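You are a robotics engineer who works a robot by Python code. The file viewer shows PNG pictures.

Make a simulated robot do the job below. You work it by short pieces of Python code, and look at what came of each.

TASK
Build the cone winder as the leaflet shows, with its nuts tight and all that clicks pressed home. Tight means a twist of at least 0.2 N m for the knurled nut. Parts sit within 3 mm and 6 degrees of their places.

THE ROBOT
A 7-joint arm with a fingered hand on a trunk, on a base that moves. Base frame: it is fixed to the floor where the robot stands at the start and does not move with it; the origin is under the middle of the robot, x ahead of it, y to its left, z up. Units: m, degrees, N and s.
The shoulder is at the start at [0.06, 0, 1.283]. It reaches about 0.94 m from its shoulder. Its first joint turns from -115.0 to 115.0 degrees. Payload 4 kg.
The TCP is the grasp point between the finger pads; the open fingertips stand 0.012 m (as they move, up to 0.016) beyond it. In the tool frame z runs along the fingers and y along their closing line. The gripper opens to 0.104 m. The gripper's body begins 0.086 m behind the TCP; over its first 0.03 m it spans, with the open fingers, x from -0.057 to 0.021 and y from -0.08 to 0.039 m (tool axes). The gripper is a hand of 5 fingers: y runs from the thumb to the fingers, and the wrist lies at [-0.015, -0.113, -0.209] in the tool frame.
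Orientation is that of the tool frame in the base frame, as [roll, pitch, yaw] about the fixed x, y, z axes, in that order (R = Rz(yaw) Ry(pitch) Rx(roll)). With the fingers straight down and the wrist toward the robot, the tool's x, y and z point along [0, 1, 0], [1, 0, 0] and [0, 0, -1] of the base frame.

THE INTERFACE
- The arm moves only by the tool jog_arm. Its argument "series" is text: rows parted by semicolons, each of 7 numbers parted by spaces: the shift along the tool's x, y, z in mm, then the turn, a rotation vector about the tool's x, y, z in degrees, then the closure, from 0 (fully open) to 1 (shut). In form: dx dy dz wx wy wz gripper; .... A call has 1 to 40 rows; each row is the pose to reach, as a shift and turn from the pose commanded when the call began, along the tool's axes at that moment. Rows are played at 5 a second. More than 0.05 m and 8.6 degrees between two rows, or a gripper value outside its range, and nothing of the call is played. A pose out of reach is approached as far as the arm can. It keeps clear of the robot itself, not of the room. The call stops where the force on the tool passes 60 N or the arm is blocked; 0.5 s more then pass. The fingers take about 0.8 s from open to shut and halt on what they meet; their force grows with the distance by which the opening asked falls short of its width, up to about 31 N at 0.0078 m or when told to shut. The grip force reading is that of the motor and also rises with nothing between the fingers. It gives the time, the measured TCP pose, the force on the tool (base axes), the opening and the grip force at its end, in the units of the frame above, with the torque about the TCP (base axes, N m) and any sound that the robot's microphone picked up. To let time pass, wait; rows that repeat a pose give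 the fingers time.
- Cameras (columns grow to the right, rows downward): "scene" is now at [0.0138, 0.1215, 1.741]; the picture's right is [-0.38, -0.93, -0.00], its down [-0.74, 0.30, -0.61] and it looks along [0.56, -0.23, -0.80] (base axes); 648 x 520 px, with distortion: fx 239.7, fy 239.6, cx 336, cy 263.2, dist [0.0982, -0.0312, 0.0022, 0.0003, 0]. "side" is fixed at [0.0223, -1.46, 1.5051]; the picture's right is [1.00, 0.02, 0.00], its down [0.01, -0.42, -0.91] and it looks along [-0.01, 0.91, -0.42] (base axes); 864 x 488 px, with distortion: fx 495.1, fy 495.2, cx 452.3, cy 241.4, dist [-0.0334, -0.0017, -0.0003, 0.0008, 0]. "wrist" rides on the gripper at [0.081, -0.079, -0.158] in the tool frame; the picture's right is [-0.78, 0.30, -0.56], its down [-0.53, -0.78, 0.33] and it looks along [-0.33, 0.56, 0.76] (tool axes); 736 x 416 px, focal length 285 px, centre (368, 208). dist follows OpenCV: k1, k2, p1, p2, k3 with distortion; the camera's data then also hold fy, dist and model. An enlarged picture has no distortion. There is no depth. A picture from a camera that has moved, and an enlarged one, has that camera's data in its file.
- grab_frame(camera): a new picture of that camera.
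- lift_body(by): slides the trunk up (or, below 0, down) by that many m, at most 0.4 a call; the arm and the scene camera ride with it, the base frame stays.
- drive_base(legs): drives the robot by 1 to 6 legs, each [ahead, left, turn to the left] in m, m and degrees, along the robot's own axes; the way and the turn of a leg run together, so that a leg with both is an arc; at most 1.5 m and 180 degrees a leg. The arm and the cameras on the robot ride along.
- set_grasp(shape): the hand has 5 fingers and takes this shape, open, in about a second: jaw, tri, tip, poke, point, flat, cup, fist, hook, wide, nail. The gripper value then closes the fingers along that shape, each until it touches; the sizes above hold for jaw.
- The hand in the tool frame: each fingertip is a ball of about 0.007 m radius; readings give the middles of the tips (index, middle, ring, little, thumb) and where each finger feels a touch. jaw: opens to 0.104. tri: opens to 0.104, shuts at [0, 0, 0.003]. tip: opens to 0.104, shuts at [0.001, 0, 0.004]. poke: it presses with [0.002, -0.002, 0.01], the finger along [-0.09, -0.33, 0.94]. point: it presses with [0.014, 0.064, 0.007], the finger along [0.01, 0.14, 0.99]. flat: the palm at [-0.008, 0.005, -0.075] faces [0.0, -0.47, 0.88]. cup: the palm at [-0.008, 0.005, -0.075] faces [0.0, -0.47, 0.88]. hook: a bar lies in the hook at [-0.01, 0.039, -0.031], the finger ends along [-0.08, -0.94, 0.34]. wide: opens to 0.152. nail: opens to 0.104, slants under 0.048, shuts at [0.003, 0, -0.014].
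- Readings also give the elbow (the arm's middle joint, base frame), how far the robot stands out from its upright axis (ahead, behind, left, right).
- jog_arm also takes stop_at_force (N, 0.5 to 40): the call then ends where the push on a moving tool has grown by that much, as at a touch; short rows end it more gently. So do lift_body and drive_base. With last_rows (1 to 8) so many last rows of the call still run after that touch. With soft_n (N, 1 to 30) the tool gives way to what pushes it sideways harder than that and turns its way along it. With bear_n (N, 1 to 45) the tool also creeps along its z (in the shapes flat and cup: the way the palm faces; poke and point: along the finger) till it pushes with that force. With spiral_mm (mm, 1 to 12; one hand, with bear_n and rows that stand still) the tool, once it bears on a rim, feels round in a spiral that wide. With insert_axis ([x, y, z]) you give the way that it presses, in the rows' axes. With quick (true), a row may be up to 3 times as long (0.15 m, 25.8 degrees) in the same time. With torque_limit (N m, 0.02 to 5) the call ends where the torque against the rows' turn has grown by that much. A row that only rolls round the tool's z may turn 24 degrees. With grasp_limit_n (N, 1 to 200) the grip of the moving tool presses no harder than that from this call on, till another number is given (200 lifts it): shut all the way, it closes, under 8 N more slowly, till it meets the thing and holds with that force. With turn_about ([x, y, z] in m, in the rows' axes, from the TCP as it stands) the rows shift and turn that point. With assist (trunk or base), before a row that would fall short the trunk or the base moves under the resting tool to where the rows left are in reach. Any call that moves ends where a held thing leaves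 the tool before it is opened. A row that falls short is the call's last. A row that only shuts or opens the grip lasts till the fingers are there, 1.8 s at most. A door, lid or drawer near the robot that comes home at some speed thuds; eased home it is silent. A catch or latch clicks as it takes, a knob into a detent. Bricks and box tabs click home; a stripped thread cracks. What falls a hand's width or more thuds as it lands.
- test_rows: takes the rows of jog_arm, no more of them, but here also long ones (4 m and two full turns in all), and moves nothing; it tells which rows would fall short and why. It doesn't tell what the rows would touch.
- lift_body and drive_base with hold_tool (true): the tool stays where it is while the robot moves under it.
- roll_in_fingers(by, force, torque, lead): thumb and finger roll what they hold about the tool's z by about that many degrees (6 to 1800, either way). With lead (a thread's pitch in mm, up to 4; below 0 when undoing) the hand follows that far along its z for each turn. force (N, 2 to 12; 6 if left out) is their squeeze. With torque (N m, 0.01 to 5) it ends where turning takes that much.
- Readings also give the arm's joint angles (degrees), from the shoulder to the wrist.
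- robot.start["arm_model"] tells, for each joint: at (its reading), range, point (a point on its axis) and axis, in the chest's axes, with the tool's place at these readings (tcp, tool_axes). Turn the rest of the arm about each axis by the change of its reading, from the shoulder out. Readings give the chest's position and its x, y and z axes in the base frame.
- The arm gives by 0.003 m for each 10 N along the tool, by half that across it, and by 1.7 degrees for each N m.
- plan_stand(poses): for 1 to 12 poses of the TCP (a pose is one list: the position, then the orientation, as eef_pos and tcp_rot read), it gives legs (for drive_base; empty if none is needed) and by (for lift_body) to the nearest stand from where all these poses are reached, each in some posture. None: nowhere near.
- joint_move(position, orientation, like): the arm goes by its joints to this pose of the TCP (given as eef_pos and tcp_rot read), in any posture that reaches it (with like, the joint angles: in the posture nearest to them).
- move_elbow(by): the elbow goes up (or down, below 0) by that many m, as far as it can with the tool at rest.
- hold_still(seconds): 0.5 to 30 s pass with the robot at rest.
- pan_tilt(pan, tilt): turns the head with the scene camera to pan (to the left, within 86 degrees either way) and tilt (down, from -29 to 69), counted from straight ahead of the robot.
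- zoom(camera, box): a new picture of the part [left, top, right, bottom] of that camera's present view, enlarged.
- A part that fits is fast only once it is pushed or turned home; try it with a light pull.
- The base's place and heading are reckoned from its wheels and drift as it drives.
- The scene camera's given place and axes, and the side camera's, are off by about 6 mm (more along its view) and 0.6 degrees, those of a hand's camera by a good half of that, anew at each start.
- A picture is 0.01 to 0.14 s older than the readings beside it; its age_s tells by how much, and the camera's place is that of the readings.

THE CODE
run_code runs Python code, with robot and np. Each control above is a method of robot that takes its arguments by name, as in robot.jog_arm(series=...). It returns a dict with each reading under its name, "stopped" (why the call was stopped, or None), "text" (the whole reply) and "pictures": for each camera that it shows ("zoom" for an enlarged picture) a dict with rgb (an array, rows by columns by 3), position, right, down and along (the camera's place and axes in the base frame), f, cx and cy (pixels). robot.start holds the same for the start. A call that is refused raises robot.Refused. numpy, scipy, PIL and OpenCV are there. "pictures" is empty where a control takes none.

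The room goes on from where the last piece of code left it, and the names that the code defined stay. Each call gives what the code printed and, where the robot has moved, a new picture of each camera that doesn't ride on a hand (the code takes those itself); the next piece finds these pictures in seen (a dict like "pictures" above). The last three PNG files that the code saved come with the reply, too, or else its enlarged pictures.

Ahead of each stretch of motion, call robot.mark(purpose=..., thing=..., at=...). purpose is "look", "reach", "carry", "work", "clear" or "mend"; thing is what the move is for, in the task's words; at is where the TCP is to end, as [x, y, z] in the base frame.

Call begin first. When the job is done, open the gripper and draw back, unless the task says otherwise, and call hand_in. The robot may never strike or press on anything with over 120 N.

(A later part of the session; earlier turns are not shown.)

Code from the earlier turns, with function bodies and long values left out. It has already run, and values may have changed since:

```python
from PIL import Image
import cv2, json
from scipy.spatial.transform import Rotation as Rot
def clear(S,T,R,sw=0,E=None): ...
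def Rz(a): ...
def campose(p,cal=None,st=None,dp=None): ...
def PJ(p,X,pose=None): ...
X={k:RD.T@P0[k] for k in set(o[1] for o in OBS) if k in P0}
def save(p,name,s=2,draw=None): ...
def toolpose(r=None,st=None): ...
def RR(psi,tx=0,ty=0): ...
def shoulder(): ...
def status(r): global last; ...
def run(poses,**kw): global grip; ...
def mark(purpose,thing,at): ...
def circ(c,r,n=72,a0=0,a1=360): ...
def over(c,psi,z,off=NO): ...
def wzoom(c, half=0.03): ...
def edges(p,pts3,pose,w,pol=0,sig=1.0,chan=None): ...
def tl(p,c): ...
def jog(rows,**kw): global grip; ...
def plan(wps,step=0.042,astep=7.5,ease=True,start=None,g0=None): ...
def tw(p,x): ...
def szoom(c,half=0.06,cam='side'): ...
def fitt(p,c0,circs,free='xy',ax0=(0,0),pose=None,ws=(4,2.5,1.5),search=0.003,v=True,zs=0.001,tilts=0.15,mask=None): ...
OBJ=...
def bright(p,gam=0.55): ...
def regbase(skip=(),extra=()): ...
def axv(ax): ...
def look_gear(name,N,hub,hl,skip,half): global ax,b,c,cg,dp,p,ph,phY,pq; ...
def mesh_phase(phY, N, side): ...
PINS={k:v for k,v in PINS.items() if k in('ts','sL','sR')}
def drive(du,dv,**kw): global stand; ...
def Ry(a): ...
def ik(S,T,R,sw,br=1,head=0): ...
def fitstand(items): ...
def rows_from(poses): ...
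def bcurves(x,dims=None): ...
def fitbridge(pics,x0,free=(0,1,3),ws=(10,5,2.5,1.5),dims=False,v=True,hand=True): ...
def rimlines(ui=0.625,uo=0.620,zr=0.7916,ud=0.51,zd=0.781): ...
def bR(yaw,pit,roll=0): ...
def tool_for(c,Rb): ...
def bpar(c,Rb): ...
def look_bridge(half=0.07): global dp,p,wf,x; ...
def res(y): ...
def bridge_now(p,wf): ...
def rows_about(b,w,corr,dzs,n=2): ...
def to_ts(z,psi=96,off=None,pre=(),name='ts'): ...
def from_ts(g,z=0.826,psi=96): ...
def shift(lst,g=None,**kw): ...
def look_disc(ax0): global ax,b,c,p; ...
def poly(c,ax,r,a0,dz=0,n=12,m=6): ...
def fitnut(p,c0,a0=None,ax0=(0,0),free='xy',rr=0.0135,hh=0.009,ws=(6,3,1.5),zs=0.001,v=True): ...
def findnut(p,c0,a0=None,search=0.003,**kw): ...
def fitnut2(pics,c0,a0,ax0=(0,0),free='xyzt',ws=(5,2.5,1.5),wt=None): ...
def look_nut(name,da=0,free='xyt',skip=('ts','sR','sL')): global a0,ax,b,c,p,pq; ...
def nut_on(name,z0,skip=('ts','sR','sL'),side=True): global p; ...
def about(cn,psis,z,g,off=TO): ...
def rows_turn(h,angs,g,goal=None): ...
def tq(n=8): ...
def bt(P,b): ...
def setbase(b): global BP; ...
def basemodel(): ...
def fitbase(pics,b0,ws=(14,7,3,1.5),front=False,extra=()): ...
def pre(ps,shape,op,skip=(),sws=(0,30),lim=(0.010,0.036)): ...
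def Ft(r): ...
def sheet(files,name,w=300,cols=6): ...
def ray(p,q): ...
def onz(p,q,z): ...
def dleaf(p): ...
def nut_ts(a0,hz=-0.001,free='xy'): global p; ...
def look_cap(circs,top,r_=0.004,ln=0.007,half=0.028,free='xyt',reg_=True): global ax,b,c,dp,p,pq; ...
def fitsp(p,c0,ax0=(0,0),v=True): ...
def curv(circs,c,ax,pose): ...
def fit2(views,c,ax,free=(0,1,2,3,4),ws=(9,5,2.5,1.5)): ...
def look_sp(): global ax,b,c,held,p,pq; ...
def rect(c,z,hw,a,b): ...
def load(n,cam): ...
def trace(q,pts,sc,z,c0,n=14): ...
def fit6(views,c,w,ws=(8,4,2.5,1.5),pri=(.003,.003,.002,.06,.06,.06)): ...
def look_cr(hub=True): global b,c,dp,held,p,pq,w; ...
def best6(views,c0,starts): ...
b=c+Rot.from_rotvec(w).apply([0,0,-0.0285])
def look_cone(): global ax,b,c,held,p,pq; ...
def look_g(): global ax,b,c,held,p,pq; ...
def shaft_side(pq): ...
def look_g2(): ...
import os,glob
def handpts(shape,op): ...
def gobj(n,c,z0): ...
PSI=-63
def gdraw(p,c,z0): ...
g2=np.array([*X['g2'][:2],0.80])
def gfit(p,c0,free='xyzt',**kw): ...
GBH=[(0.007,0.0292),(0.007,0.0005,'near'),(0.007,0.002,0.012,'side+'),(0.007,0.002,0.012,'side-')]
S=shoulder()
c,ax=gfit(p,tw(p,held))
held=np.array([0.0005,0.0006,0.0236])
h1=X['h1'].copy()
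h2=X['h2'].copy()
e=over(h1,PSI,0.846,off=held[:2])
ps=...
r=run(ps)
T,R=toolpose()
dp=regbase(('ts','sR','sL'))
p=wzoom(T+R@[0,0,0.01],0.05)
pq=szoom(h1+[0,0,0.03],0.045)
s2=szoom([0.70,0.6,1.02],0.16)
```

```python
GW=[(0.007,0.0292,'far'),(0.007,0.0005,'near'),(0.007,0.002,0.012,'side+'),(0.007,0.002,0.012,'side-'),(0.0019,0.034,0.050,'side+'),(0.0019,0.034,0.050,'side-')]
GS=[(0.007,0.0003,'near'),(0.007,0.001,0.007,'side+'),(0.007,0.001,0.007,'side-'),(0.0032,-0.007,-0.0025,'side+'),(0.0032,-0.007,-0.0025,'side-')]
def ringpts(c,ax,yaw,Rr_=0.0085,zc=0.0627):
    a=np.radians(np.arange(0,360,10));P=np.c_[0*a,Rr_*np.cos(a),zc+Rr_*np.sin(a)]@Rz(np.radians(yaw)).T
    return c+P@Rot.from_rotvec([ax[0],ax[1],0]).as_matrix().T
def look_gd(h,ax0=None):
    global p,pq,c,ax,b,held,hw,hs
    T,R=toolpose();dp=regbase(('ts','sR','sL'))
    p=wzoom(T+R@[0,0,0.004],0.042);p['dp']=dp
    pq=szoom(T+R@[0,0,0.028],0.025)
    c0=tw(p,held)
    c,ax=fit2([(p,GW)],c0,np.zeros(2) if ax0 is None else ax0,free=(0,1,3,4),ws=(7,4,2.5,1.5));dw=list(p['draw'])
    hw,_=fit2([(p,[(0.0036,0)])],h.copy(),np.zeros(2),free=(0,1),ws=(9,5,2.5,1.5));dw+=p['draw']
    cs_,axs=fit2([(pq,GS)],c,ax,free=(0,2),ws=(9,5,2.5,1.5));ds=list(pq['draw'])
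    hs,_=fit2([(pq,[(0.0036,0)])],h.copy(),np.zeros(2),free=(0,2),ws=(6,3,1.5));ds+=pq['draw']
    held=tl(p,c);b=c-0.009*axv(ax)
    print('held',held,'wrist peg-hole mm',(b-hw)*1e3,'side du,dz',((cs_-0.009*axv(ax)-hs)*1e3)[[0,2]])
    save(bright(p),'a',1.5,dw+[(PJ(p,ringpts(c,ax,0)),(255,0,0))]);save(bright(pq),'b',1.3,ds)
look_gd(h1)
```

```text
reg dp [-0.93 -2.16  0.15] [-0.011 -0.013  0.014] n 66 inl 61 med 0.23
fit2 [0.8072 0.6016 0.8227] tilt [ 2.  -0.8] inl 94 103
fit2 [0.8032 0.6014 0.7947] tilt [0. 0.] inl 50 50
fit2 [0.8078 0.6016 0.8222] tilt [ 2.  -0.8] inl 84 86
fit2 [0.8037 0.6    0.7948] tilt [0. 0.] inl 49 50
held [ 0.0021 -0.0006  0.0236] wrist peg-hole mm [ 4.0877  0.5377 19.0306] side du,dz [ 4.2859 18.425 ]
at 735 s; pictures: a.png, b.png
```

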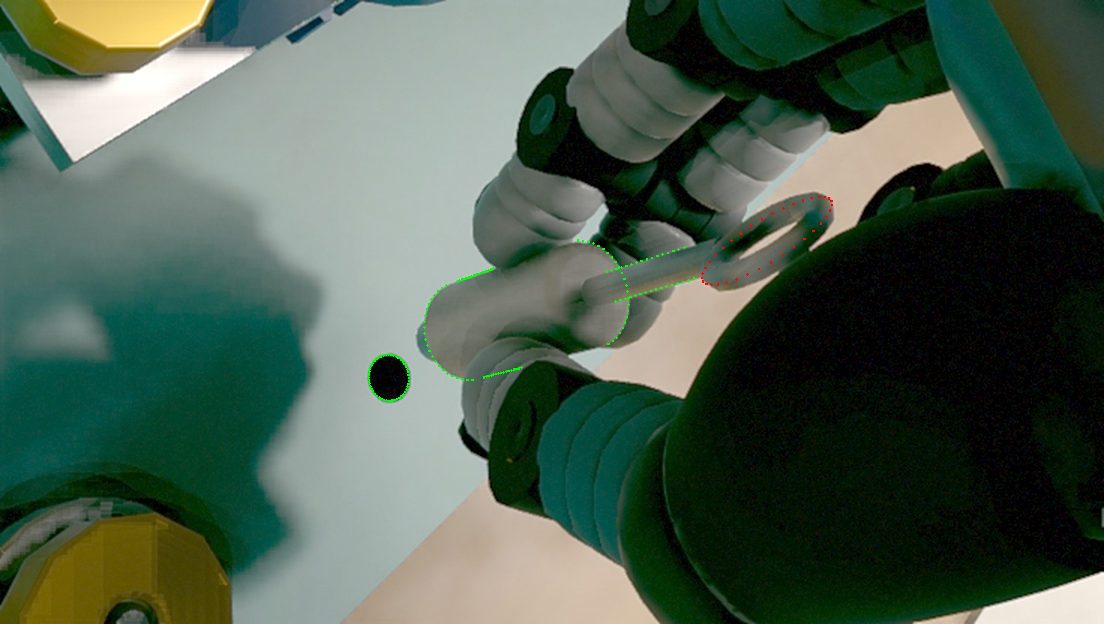

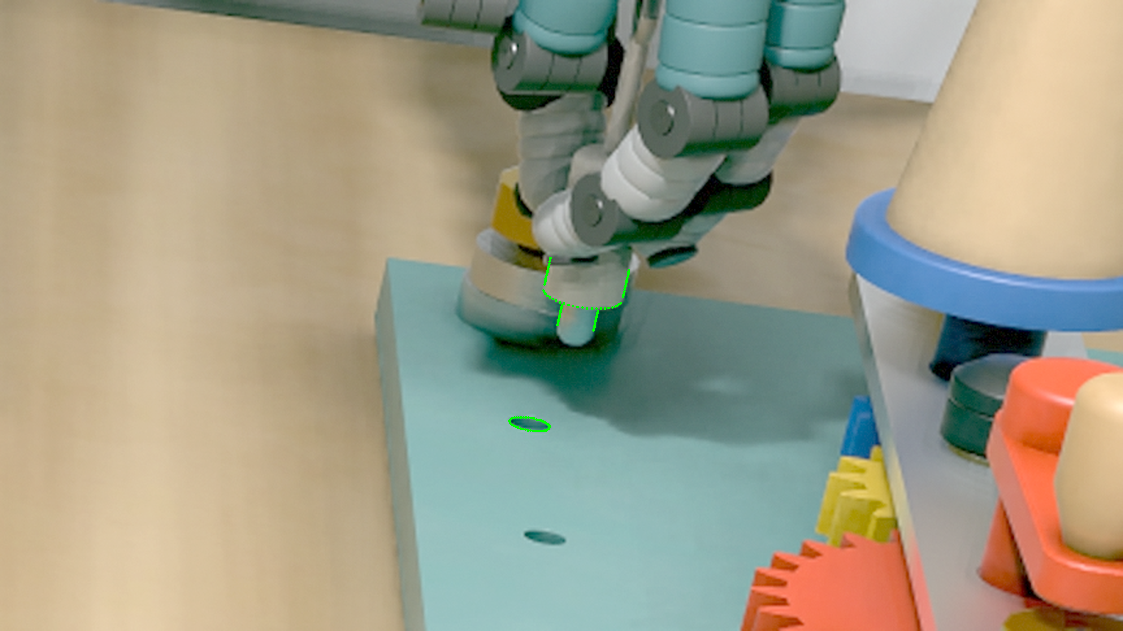

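```python
def tor(c,ax,yaw,Rm,rt,zc,cam,sg,a0=-60,a1=240):
    a=np.radians(np.linspace(a0,a1,40));Q=Rot.from_rotvec([ax[0],ax[1],0]).as_matrix()@Rz(yaw)
    P=c+np.c_[0*a,Rm*np.cos(a),zc+Rm*np.sin(a)]@Q.T;t=np.c_[0*a,-np.sin(a),np.cos(a)]@Q.T
    n=np.cross(t,P-cam);n/=np.linalg.norm(n,axis=1)[:,None]
    cen=c+Q@[0,0,zc];s=np.sign(np.sum(n*(P-cen),1).mean())
    return P+sg*s*rt*n
def fitring(p,c,ax,y0=(0,0.0068,0.0017,0.0627,0,0),free=(0,1,2,3,4,5),ws=(7,4,2.5,1.5)):
    po=campose(p);y=np.array(y0,float);free=list(free)
    def cv(y): return [tor(c+[y[4],y[5],0],ax,*y[:4],po[0],1),tor(c+[y[4],y[5],0],ax,*y[:4],po[0],-1,-45,45),tor(c+[y[4],y[5],0],ax,*y[:4],po[0],-1,135,225)]
    for w_ in ws:
        E=[edges(p,k,po,w_) for k in cv(y)]
        def res(d):
            yy=y.copy();yy[free]+=d
            return np.r_[np.concatenate([np.sum((PJ(p,k,po)-e_[0])*e_[1],1)[e_[2]] for k,e_ in zip(cv(yy),E)]),d/np.array([.5,.002,.001,.002,.002,.002])[free]]
        s=least_squares(res,np.zeros(len(free)),x_scale=np.array([.01]+[1e-4]*5)[free],loss='cauchy',f_scale=max(0.4,w_/5));y[free]+=s.x
    print('ring yaw %.1f'%np.degrees(y[0]),y[1:],'inl',int((np.abs(s.fun)<0.8).sum()),len(s.fun))
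    return y,[(PJ(p,k,po),(0,255,0)) for k in cv(y)]
pr=wzoom(c+0.06*axv(ax),0.016);pr['dp']=p['dp']
y,dr=fitring(pr,c,ax,ws=(14,8,4,2.5))
save(bright(pr),'a',1.4,dr)
```

```text
ring yaw -0.9 [ 0.0066  0.0017  0.0628 -0.0001 -0.    ] inl 67 112
at 735 s; pictures: a.png
```

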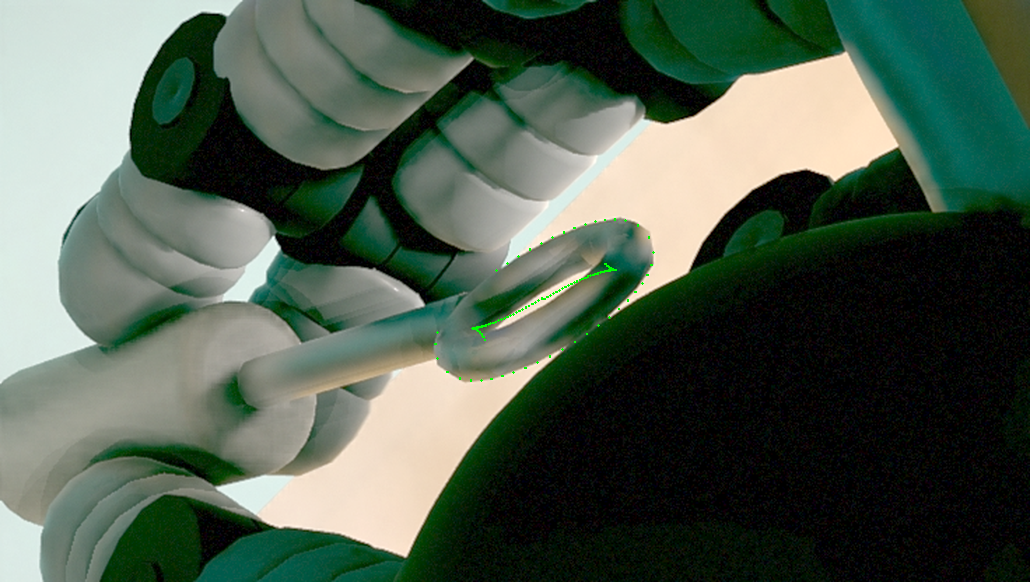

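```python
for y0 in (-0.05,0.03):
    y,dr=fitring(pr,c,ax,y0=(y0,0.007,0.00137,0.0628,0,0),ws=(8,4,2.5))
save(bright(pr),'a',1.4,dr)
```

```text
ring yaw -0.6 [ 0.0069  0.0015  0.0628  0.     -0.    ] inl 59 106
ring yaw 0.0 [ 0.007   0.0015  0.0628 -0.      0.    ] inl 76 110
at 735 s; pictures: a.png
```

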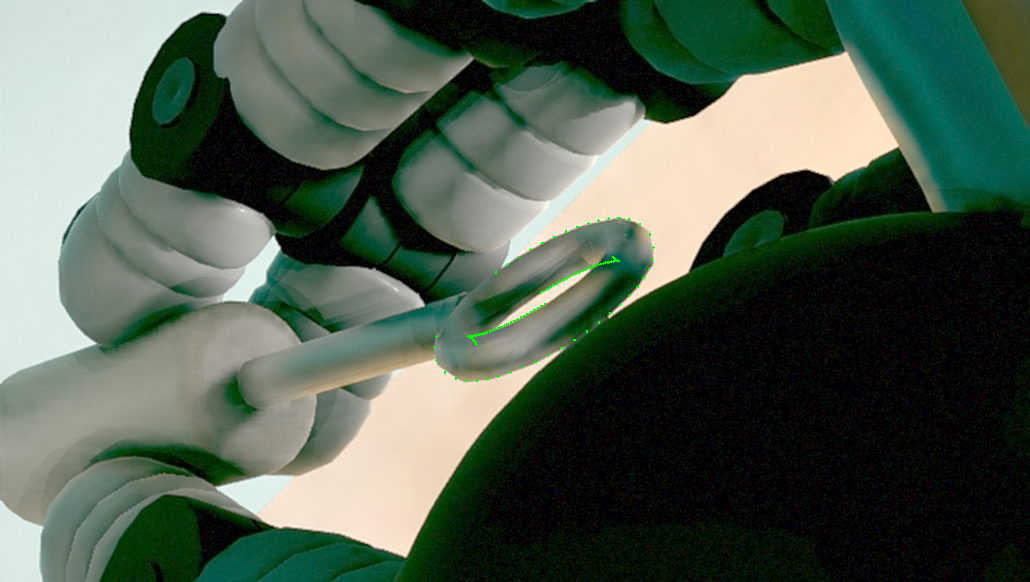

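```python
T,R=toolpose()
rows=rows_about(b,[-2.0,0.8,0],[-0.0042,-0.0005],[4,10,14.5,16.2],n=3)
mark('carry','yarn guide',T+[-0.004,0,-0.016])
r=jog(rows,stop_at_force=3)
look_gd(h1)
s2=szoom([0.68,0.65,1.04],0.10);save(bright(s2),'c',1.0,[(PJ(s2,np.array([[0.642,v_,1.044] for v_ in np.arange(0.45,0.86,0.05)])),(255,0,0))])
```

```text
t736.0 stop=None TCP [0.7998 0.6011 0.83  ] psi -63.0 tilt [-1.2 -2. ] F [0.2 0.2 0.2] tq [-0.03, 0.04, 0.0] open 0.0078 gf 5.4
   q [-54.9, 91.6, -34.7, 41.6, 0.8, 65.4, 112.3] elbow [0.481 0.567 1.237] chest z 1.246 L 0.655 leaf 0.012 shelf 0.247 cam 0.202 tips [0.0088, 0.0084, 0.0018] [0.0001, -0.013, 0.0021]
    {'touch': [[0.0062, 0.0051, 0.0022], [-0.0045, 0.0037, 0.0041], None, None, [0.0017, -0.0072, 0.0026]], "joints allow a turn about the tool's z of": [20.0, -110.0]}
reg dp [ 0.15 -0.6  -0.22] [-0.001  0.003  0.01 ] n 54 inl 54 med 0.24
fit2 [0.8026 0.6016 0.8066] tilt [ 0.2 -0.1] inl 97 105
fit2 [0.8032 0.6019 0.7947] tilt [0. 0.] inl 37 40
fit2 [0.8033 0.6016 0.806 ] tilt [ 0.2 -0.1] inl 83 87
fit2 [0.8037 0.6    0.795 ] tilt [0. 0.] inl 50 50
held [ 0.0021 -0.0007  0.0236] wrist peg-hole mm [-0.521  -0.2806  2.9279] side du,dz [-0.3987  1.9827]
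at 736 s; pictures: scene, side, a.png, b.png, c.png
```

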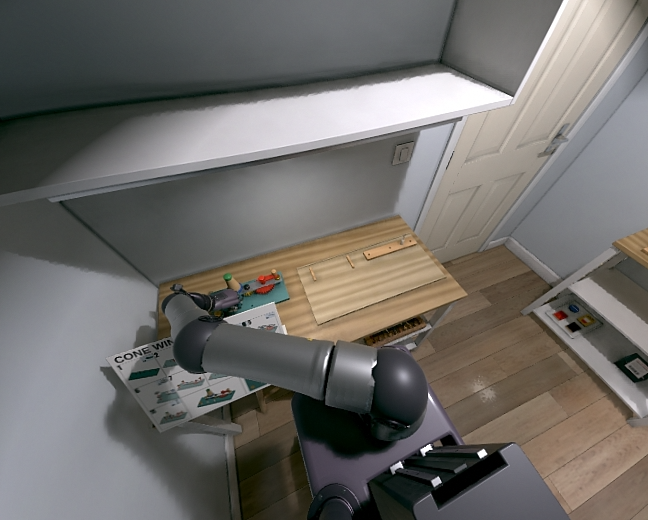

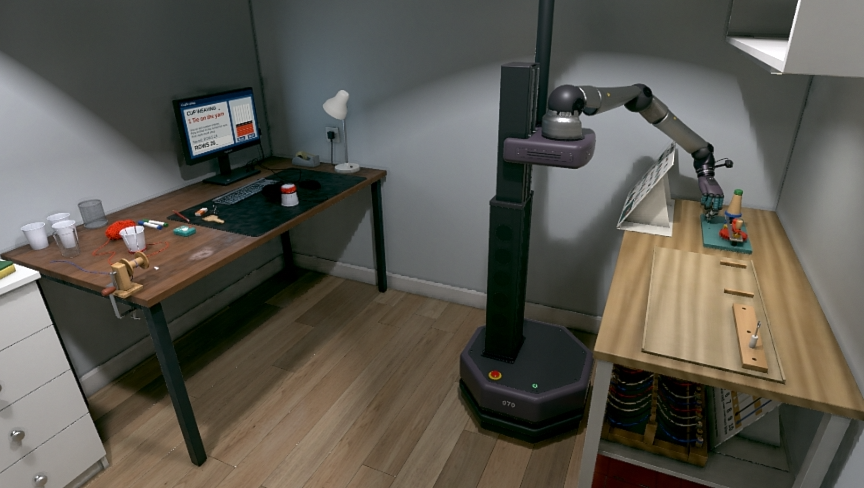

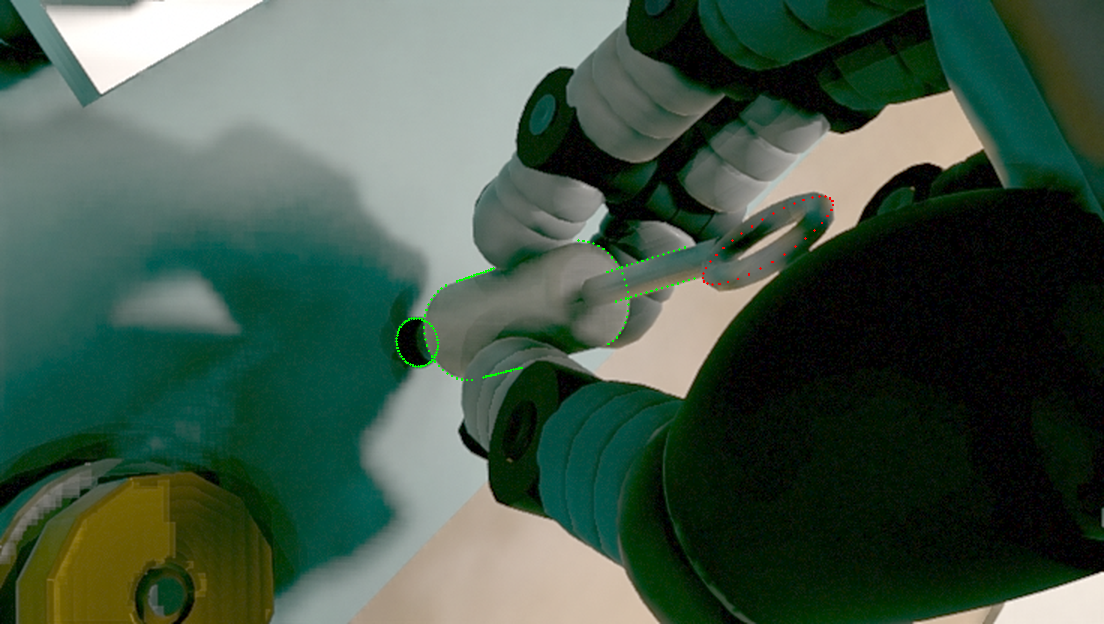

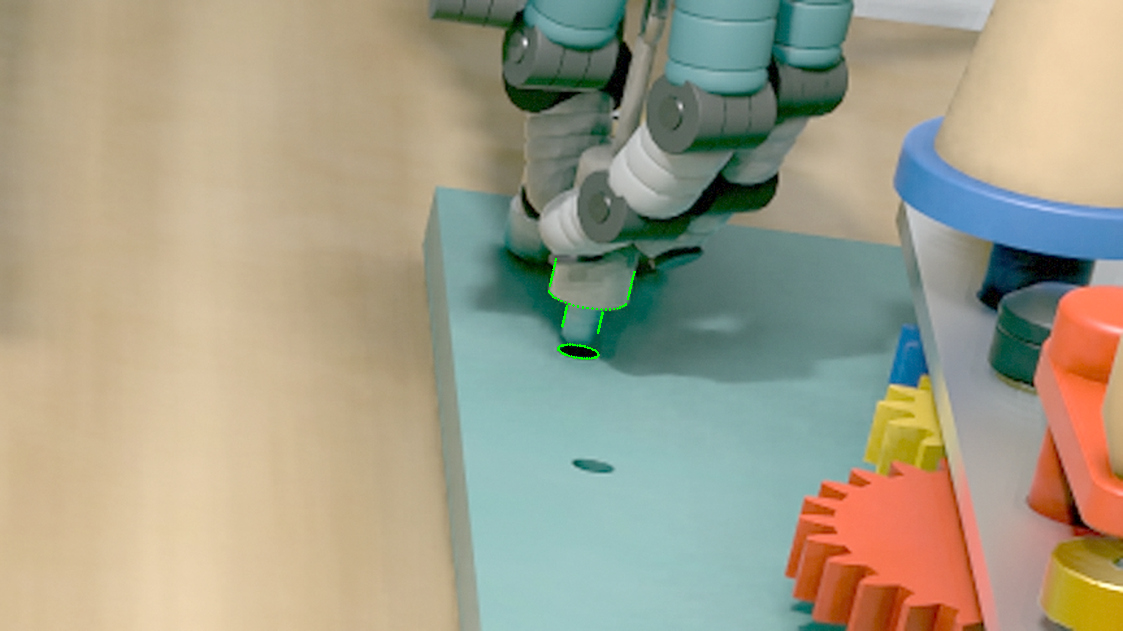

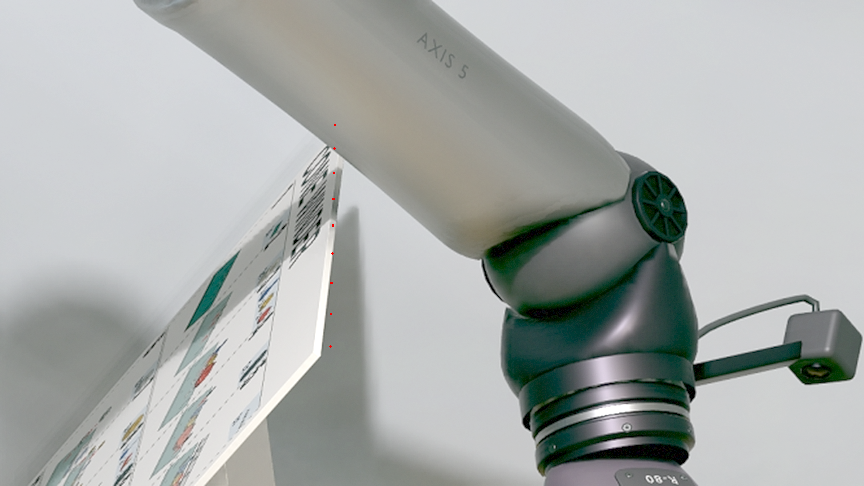

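```python
T,R=toolpose()
mark('work','yarn guide',T+[0.0004,0.0003,-0.013])
r=shift([(0.4,0.3,1.2),(0.4,0.3,3),(0.4,0.3,5.5),(0.4,0.3,8.5),(0.4,0.3,11),(0.4,0.3,12.5),(0.4,0.3,14)],stop_at_force=6,grasp_limit_n=12)
look_gd(h1)
s2=szoom([0.68,0.65,1.04],0.10);save(bright(s2),'c',1.0,[(PJ(s2,np.array([[0.642,v_,1.044] for v_ in np.arange(0.45,0.86,0.05)])),(255,0,0))])
```

```text
t738.0 stop=None TCP [0.8    0.6024 0.8176] psi -63.0 tilt [-1.2 -2. ] F [-1.6  0.2  2.8] tq [-0.07, 0.0, 0.0] open 0.0001 gf 11.5
   q [-54.3, 93.7, -34.6, 38.9, 0.8, 66.0, 112.8] elbow [0.485 0.562 1.224] chest z 1.2471 L 0.661 leaf 0.003 shelf 0.256 cam 0.206 tips [0.0077, 0.0065, 0.0034] [-0.0004, -0.0093, 0.0031]
    {'touch': [[0.0074, 0.0042, 0.004], [-0.005, -0.0001, 0.008], None, None, [0.0001, -0.0062, 0.0031]], "joints allow a turn about the tool's z of": [20.0, -110.0], 'heard': 'snap'}
reg dp [ 0.08 -1.68 -0.27] [-0.018  0.     0.025] n 54 inl 54 med 0.24
fit2 [0.8034 0.6012 0.7944] tilt [-0.3  0.3] inl 75 95
fit2 [0.8047 0.6    0.7947] tilt [0. 0.] inl 24 34
fit2 [0.8038 0.6012 0.7943] tilt [-0.3  0.3] inl 50 52
fit2 [0.8018 0.6    0.7955] tilt [0. 0.] inl 38 40
held [0.0021 0.0003 0.0236] wrist peg-hole mm [-1.3902  1.097  -9.288 ] side du,dz [  1.8841 -10.2117]
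at 738 s; pictures: scene, side, a.png, b.png, c.png
```

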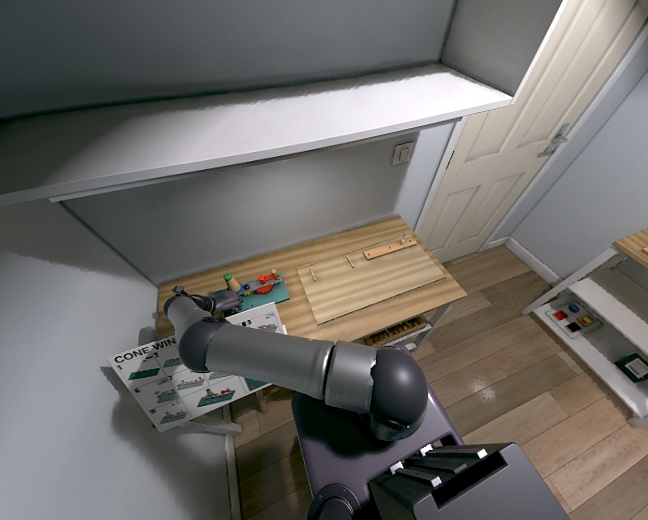

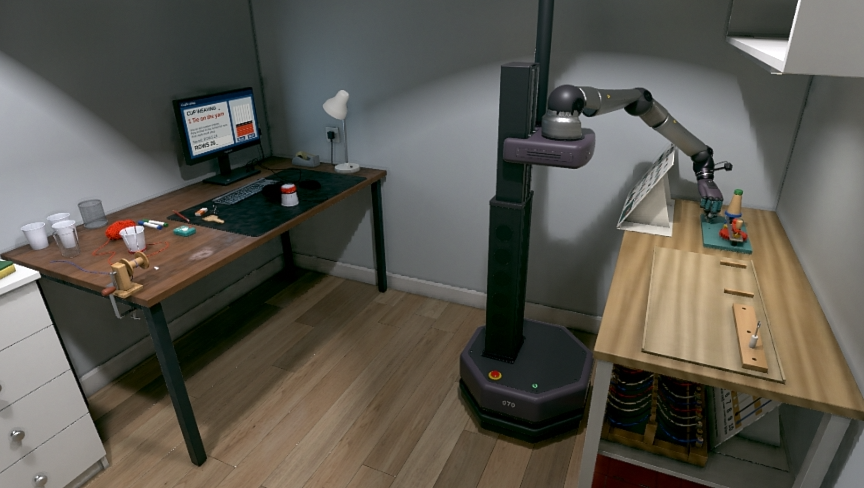

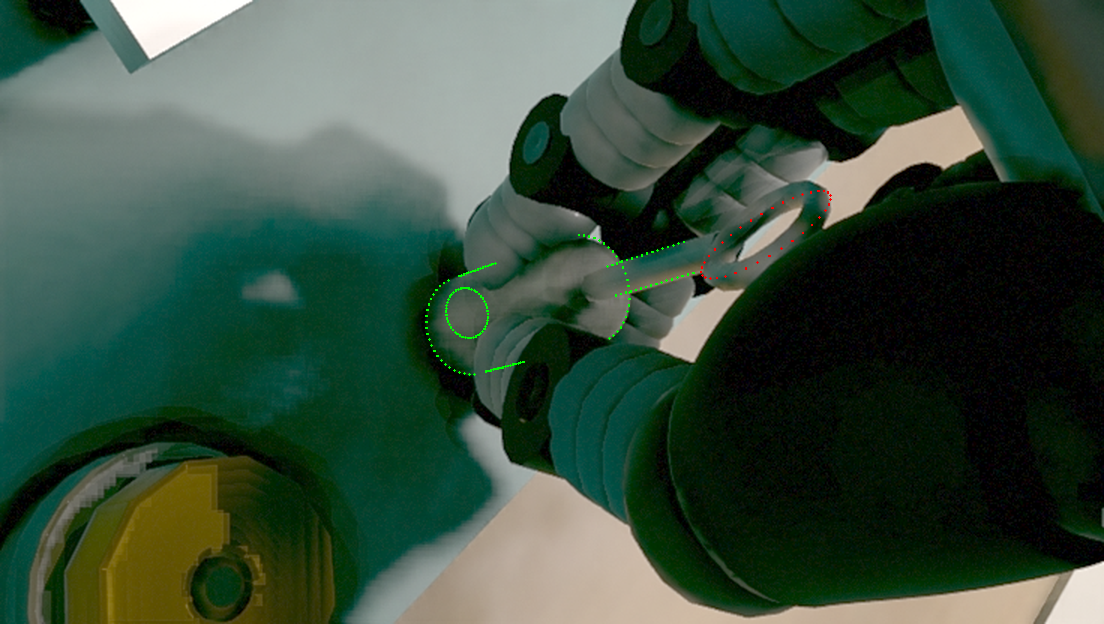

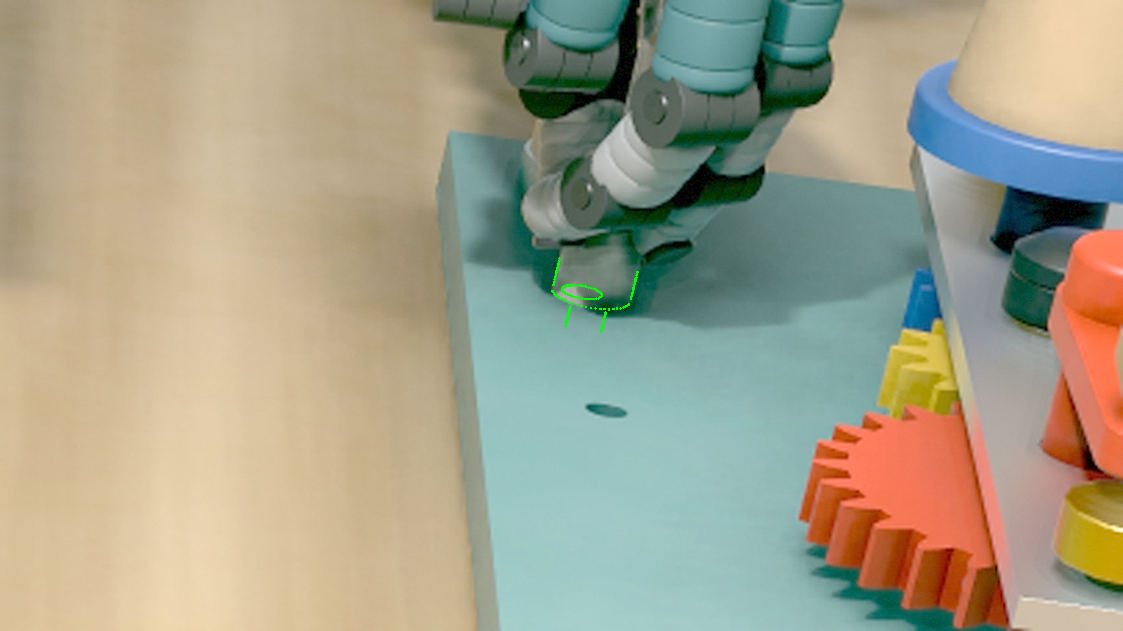

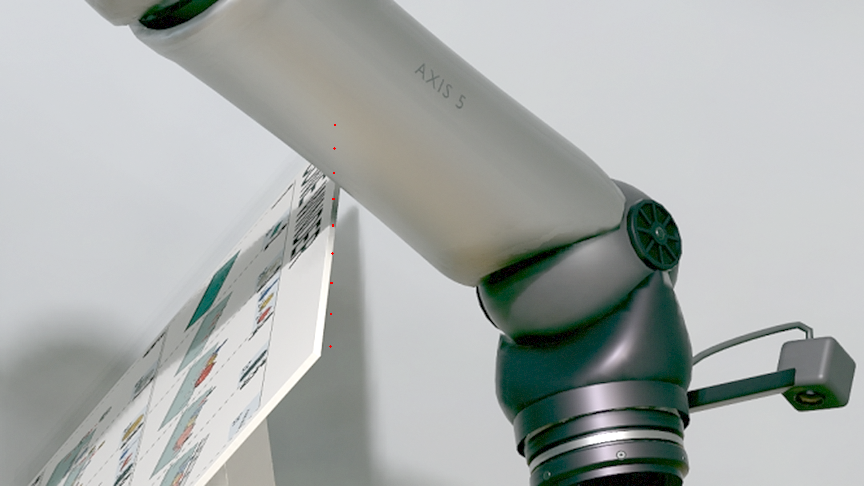

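```python
pr=wzoom(c+0.06*axv(ax),0.016);pr['dp']=p['dp']
for y0 in (0.05,0.15,0.25):
    y,dr=fitring(pr,c,ax,y0=(y0,0.007,0.0015,0.0628,0,0),free=(0,3,4,5),ws=(12,7,4,2.5))
save(bright(pr),'a',1.4,dr);save(bright(pr),'b',1.4)
print(r['fingertips'])
```

```text
ring yaw 7.9 [ 0.007   0.0015  0.0598 -0.0012 -0.0031] inl 78 107
ring yaw 7.9 [ 0.007   0.0015  0.0596 -0.0013 -0.0033] inl 78 109
ring yaw 7.9 [ 0.007   0.0015  0.0597 -0.0013 -0.0033] inl 77 108
[[0.0077, 0.0065, 0.0034], [-0.009, 0.0011, 0.003], [-0.0266, -0.0038, -0.0651], [-0.0368, -0.0046, -0.0699], [-0.0004, -0.0093, 0.0031]]
at 738 s; pictures: a.png, b.png
```

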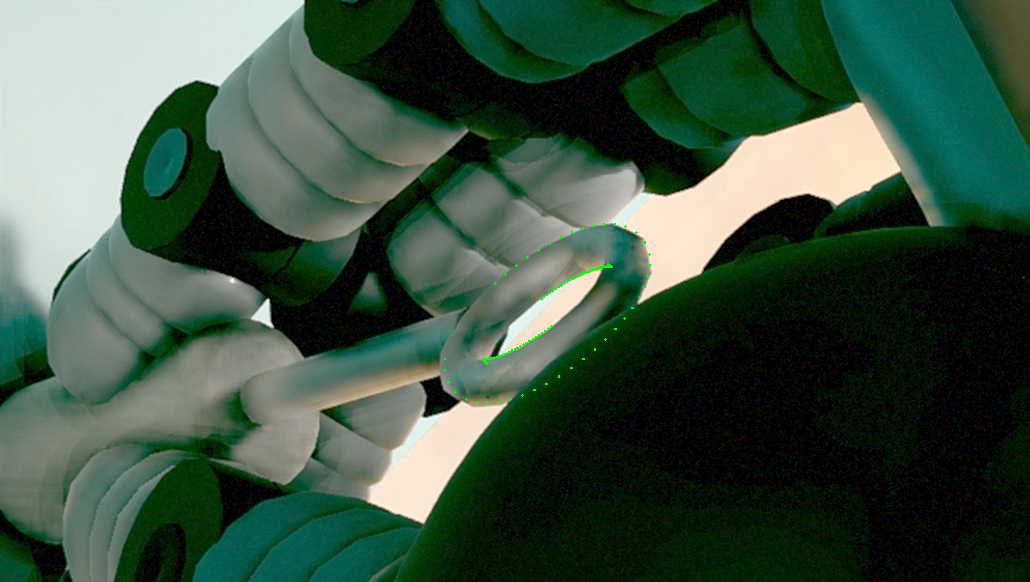

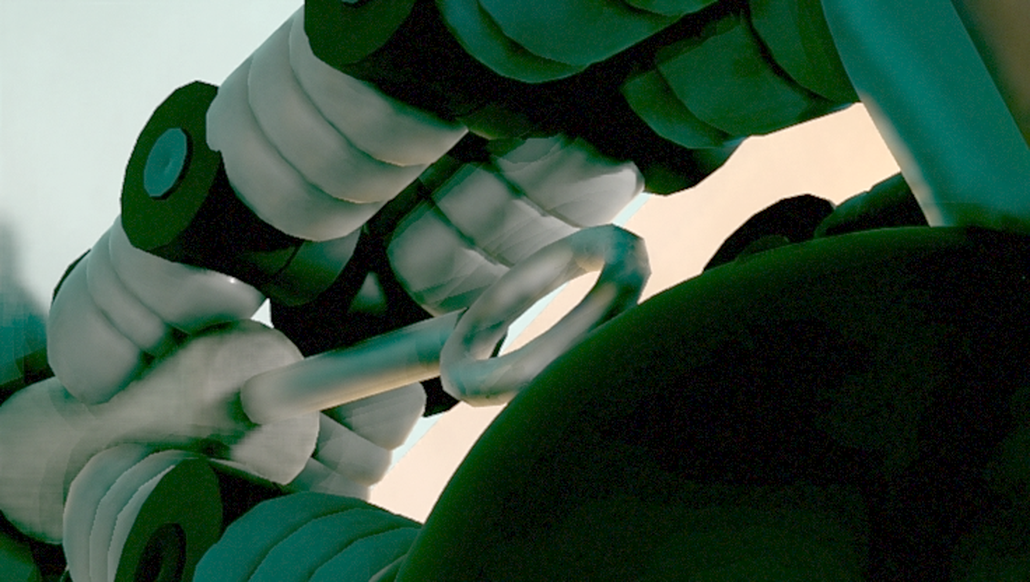

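```python
T,R=toolpose()
mark('mend','yarn guide',T)
rows=rows_about(c,[0,0,-8.0],[-0.0002,0],[-0.2,-0.4,-0.6,-0.6],n=4)
r=jog(rows,torque_limit=0.18)
def ringyaw(h,name='a',y0s=(0.0,0.12)):
    global pr
    dp=regbase(('ts','sR','sL'))
    pr=wzoom(h+[0,0,0.058],0.016);pr['dp']=dp
    c_,ax_=fit2([(pr,GW)],h.copy(),np.zeros(2),free=(0,1),ws=(12,7,4,2.5));d=list(pr['draw'])
    for y0 in y0s: y,dr=fitring(pr,c_,ax_,y0=(y0,0.007,0.0015,0.0628,0,0),free=(0,4,5),ws=(12,7,4,2.5))
    save(bright(pr),name,1.4,dr+d)
ringyaw(np.array([0.8034,0.6012,0.7947]))
```

```text
t739.5 stop=None TCP [0.8    0.6013 0.8179] psi -70.9 tilt [-1.4 -2.2] F [-3.8 -1.2  3.9] tq [-0.09, 0.09, 0.07] open 0.0001 gf 11.9
   q [-51.4, 96.6, -34.3, 30.6, 2.6, 74.9, 117.9] elbow [0.496 0.549 1.21 ] chest z 1.247 L 0.676 leaf 0.008 shelf 0.256 cam 0.222 tips [0.0094, 0.0049, 0.0039] [-0.0004, -0.0093, 0.0031]
    {'touch': [[0.0084, 0.0048, 0.0046], [-0.004, 0.001, 0.01], None, None, [0.0, -0.0063, 0.0034]], "joints allow a turn about the tool's z of": [10.0, -110.0]}
reg dp [ 0.82 -0.92 -0.35] [ 0.067  0.013 -0.02 ] n 83 inl 82 med 0.03
fit2 [0.8034 0.6011 0.7947] tilt [0. 0.] inl 49 76
ring yaw 6.5 [0.007  0.0015 0.0628 0.0001 0.0003] inl 79 114
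ring yaw 6.5 [0.007  0.0015 0.0628 0.0001 0.0003] inl 76 113
at 739 s; pictures: scene, side, a.png
```

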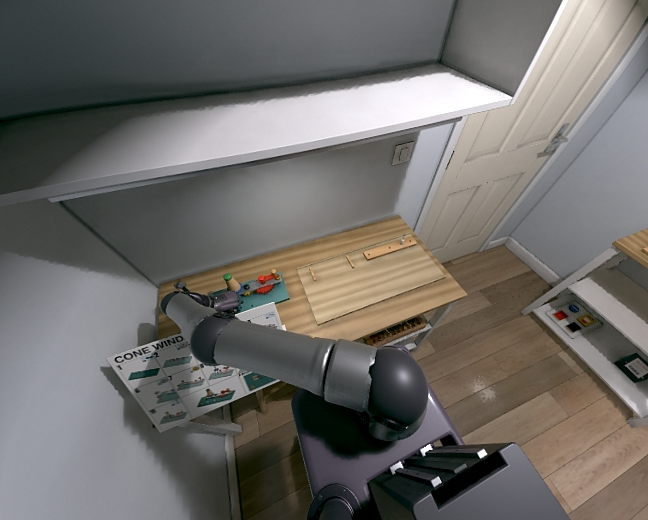

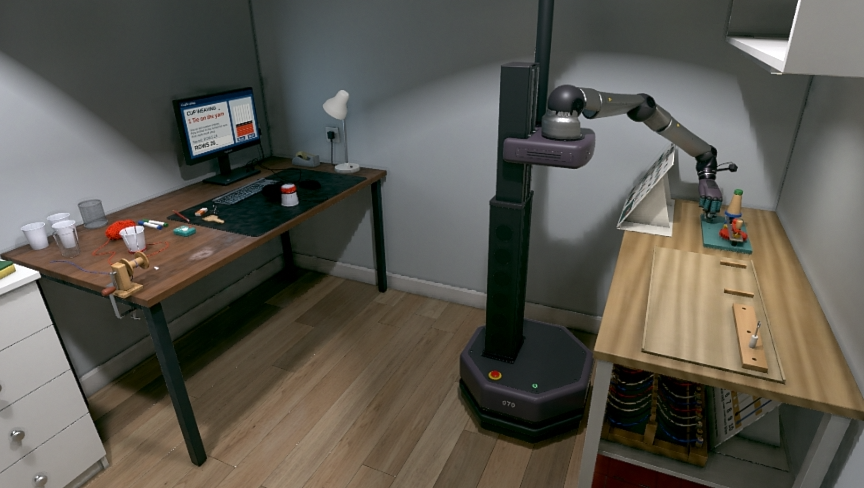

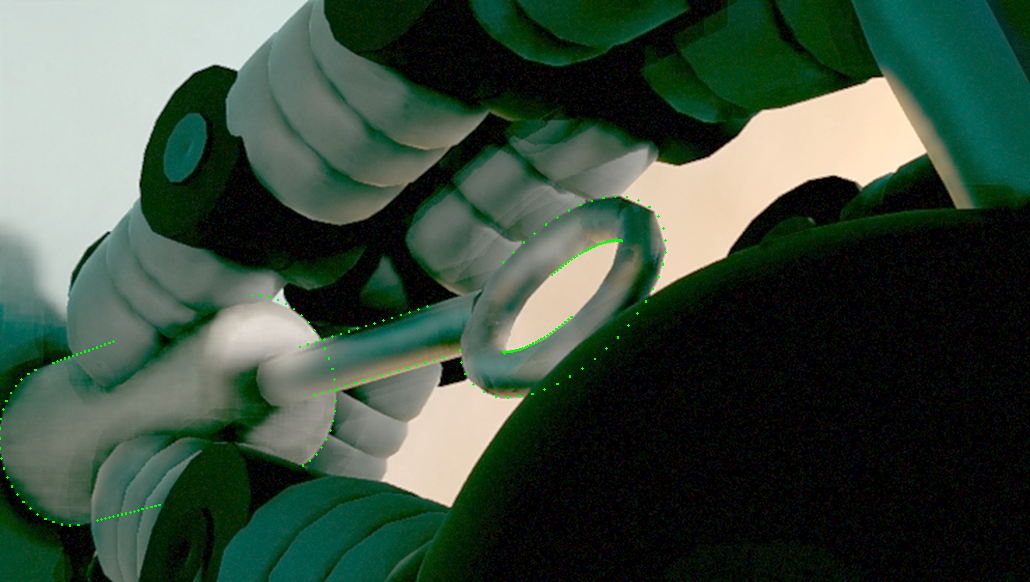

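```python
fs=sorted(glob.glob('pics/*'),key=os.path.getmtime);print(len(fs),fs[-5:])
zs=[f for f in fs if f.endswith('.png')]
cand=[f for f in zs[-400:] if Image.open(f).size==(648,520) and 'zoom' in f];print(cand[-10:])
```

```text
2972 ['pics/749_side.json', 'pics/1396_zoom.png', 'pics/503_side.png', 'pics/564_zoom.json', 'pics/123_zoom.png']
['pics/006_zoom.png', 'pics/364_zoom.png', 'pics/469_zoom.png', 'pics/010_zoom.png', 'pics/013_zoom.png', 'pics/1287_zoom.png', 'pics/003_zoom.png', 'pics/002_zoom.png', 'pics/1355_zoom.png', 'pics/1469_zoom.png']
at 739 s; pictures: none, as the robot has not moved
```

```python
nums=sorted(int(os.path.basename(f).split('_')[0]) for f in glob.glob('pics/*_zoom.png'))
sc=[n for n in nums if Image.open(f'pics/{n:03d}_zoom.png').size==(648,520)]
print(sc)
sheet([f'pics/{n:03d}_zoom.png' for n in sc[:24]+sc[-6:]],'a.png',w=260,cols=6)
```

```text
[2, 3, 5, 6, 7, 8, 9, 10, 11, 12, 13, 18, 20, 21, 23, 33, 42, 59, 106, 133, 166, 203, 228, 261, 314, 359, 364, 399, 469, 596, 1165, 1181, 1185, 1287, 1307, 1355, 1468, 1469]
at 739 s; pictures: a.png
```

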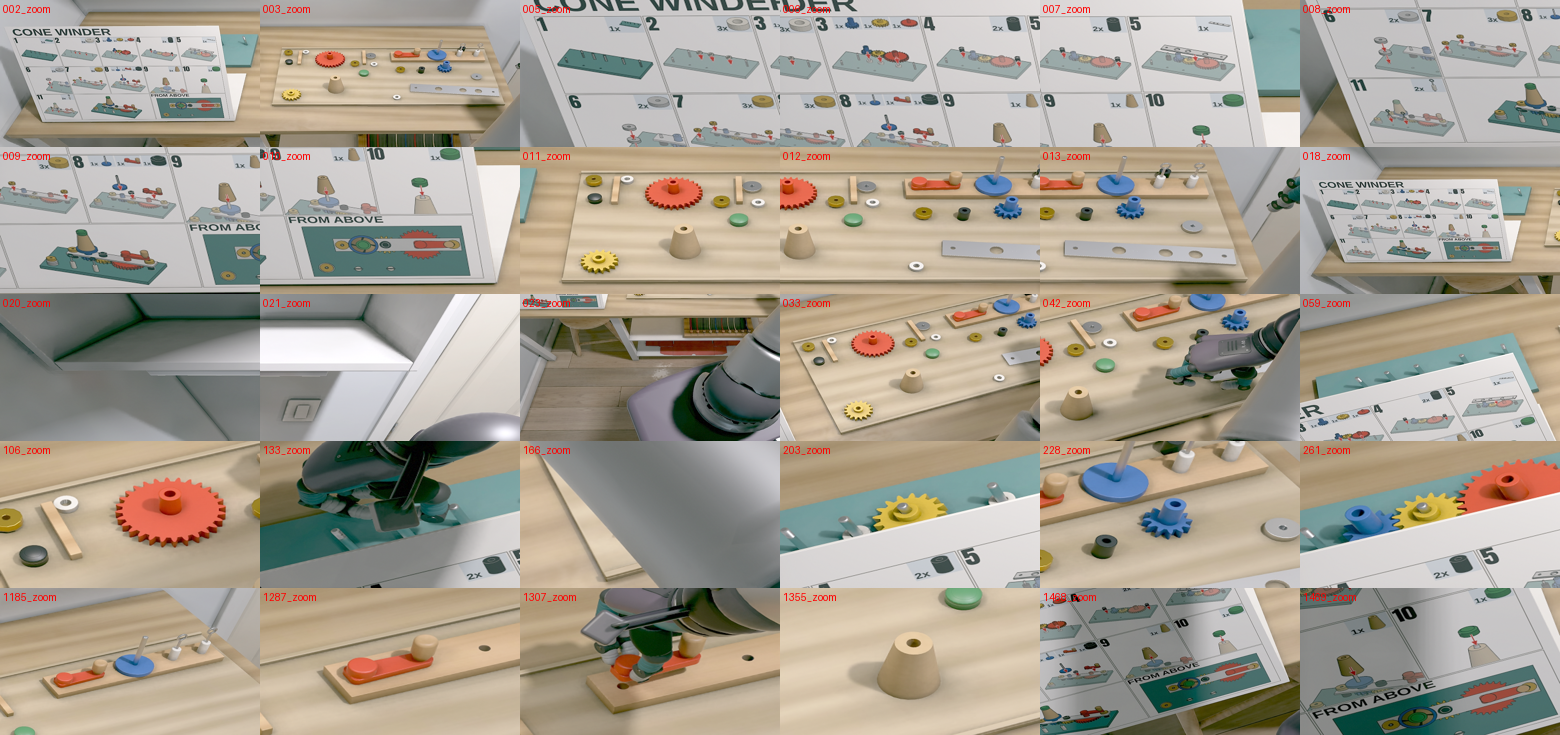

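```python
im=np.array(Image.open('pics/1468_zoom.png').convert('RGB'))
src=np.float32([[396,546],[863,368],[920,531],[472,708]])/1.6
dst=np.float32([[0,0],[1400,0],[1400,700],[0,700]])
w1=cv2.warpPerspective(im,cv2.getPerspectiveTransform(src,dst),(1400,700),flags=cv2.INTER_CUBIC)
Image.fromarray((255*(w1/255.)**0.55).astype(np.uint8)).save('a.png')
Image.open('pics/010_zoom.png').resize((1296,1040),Image.BICUBIC).save('b.png')
Image.open('pics/009_zoom.png').crop((80,270,480,520)).resize((1400,875),Image.BICUBIC).save('c.png')
```

```text
at 739 s; pictures: a.png, b.png, c.png
```

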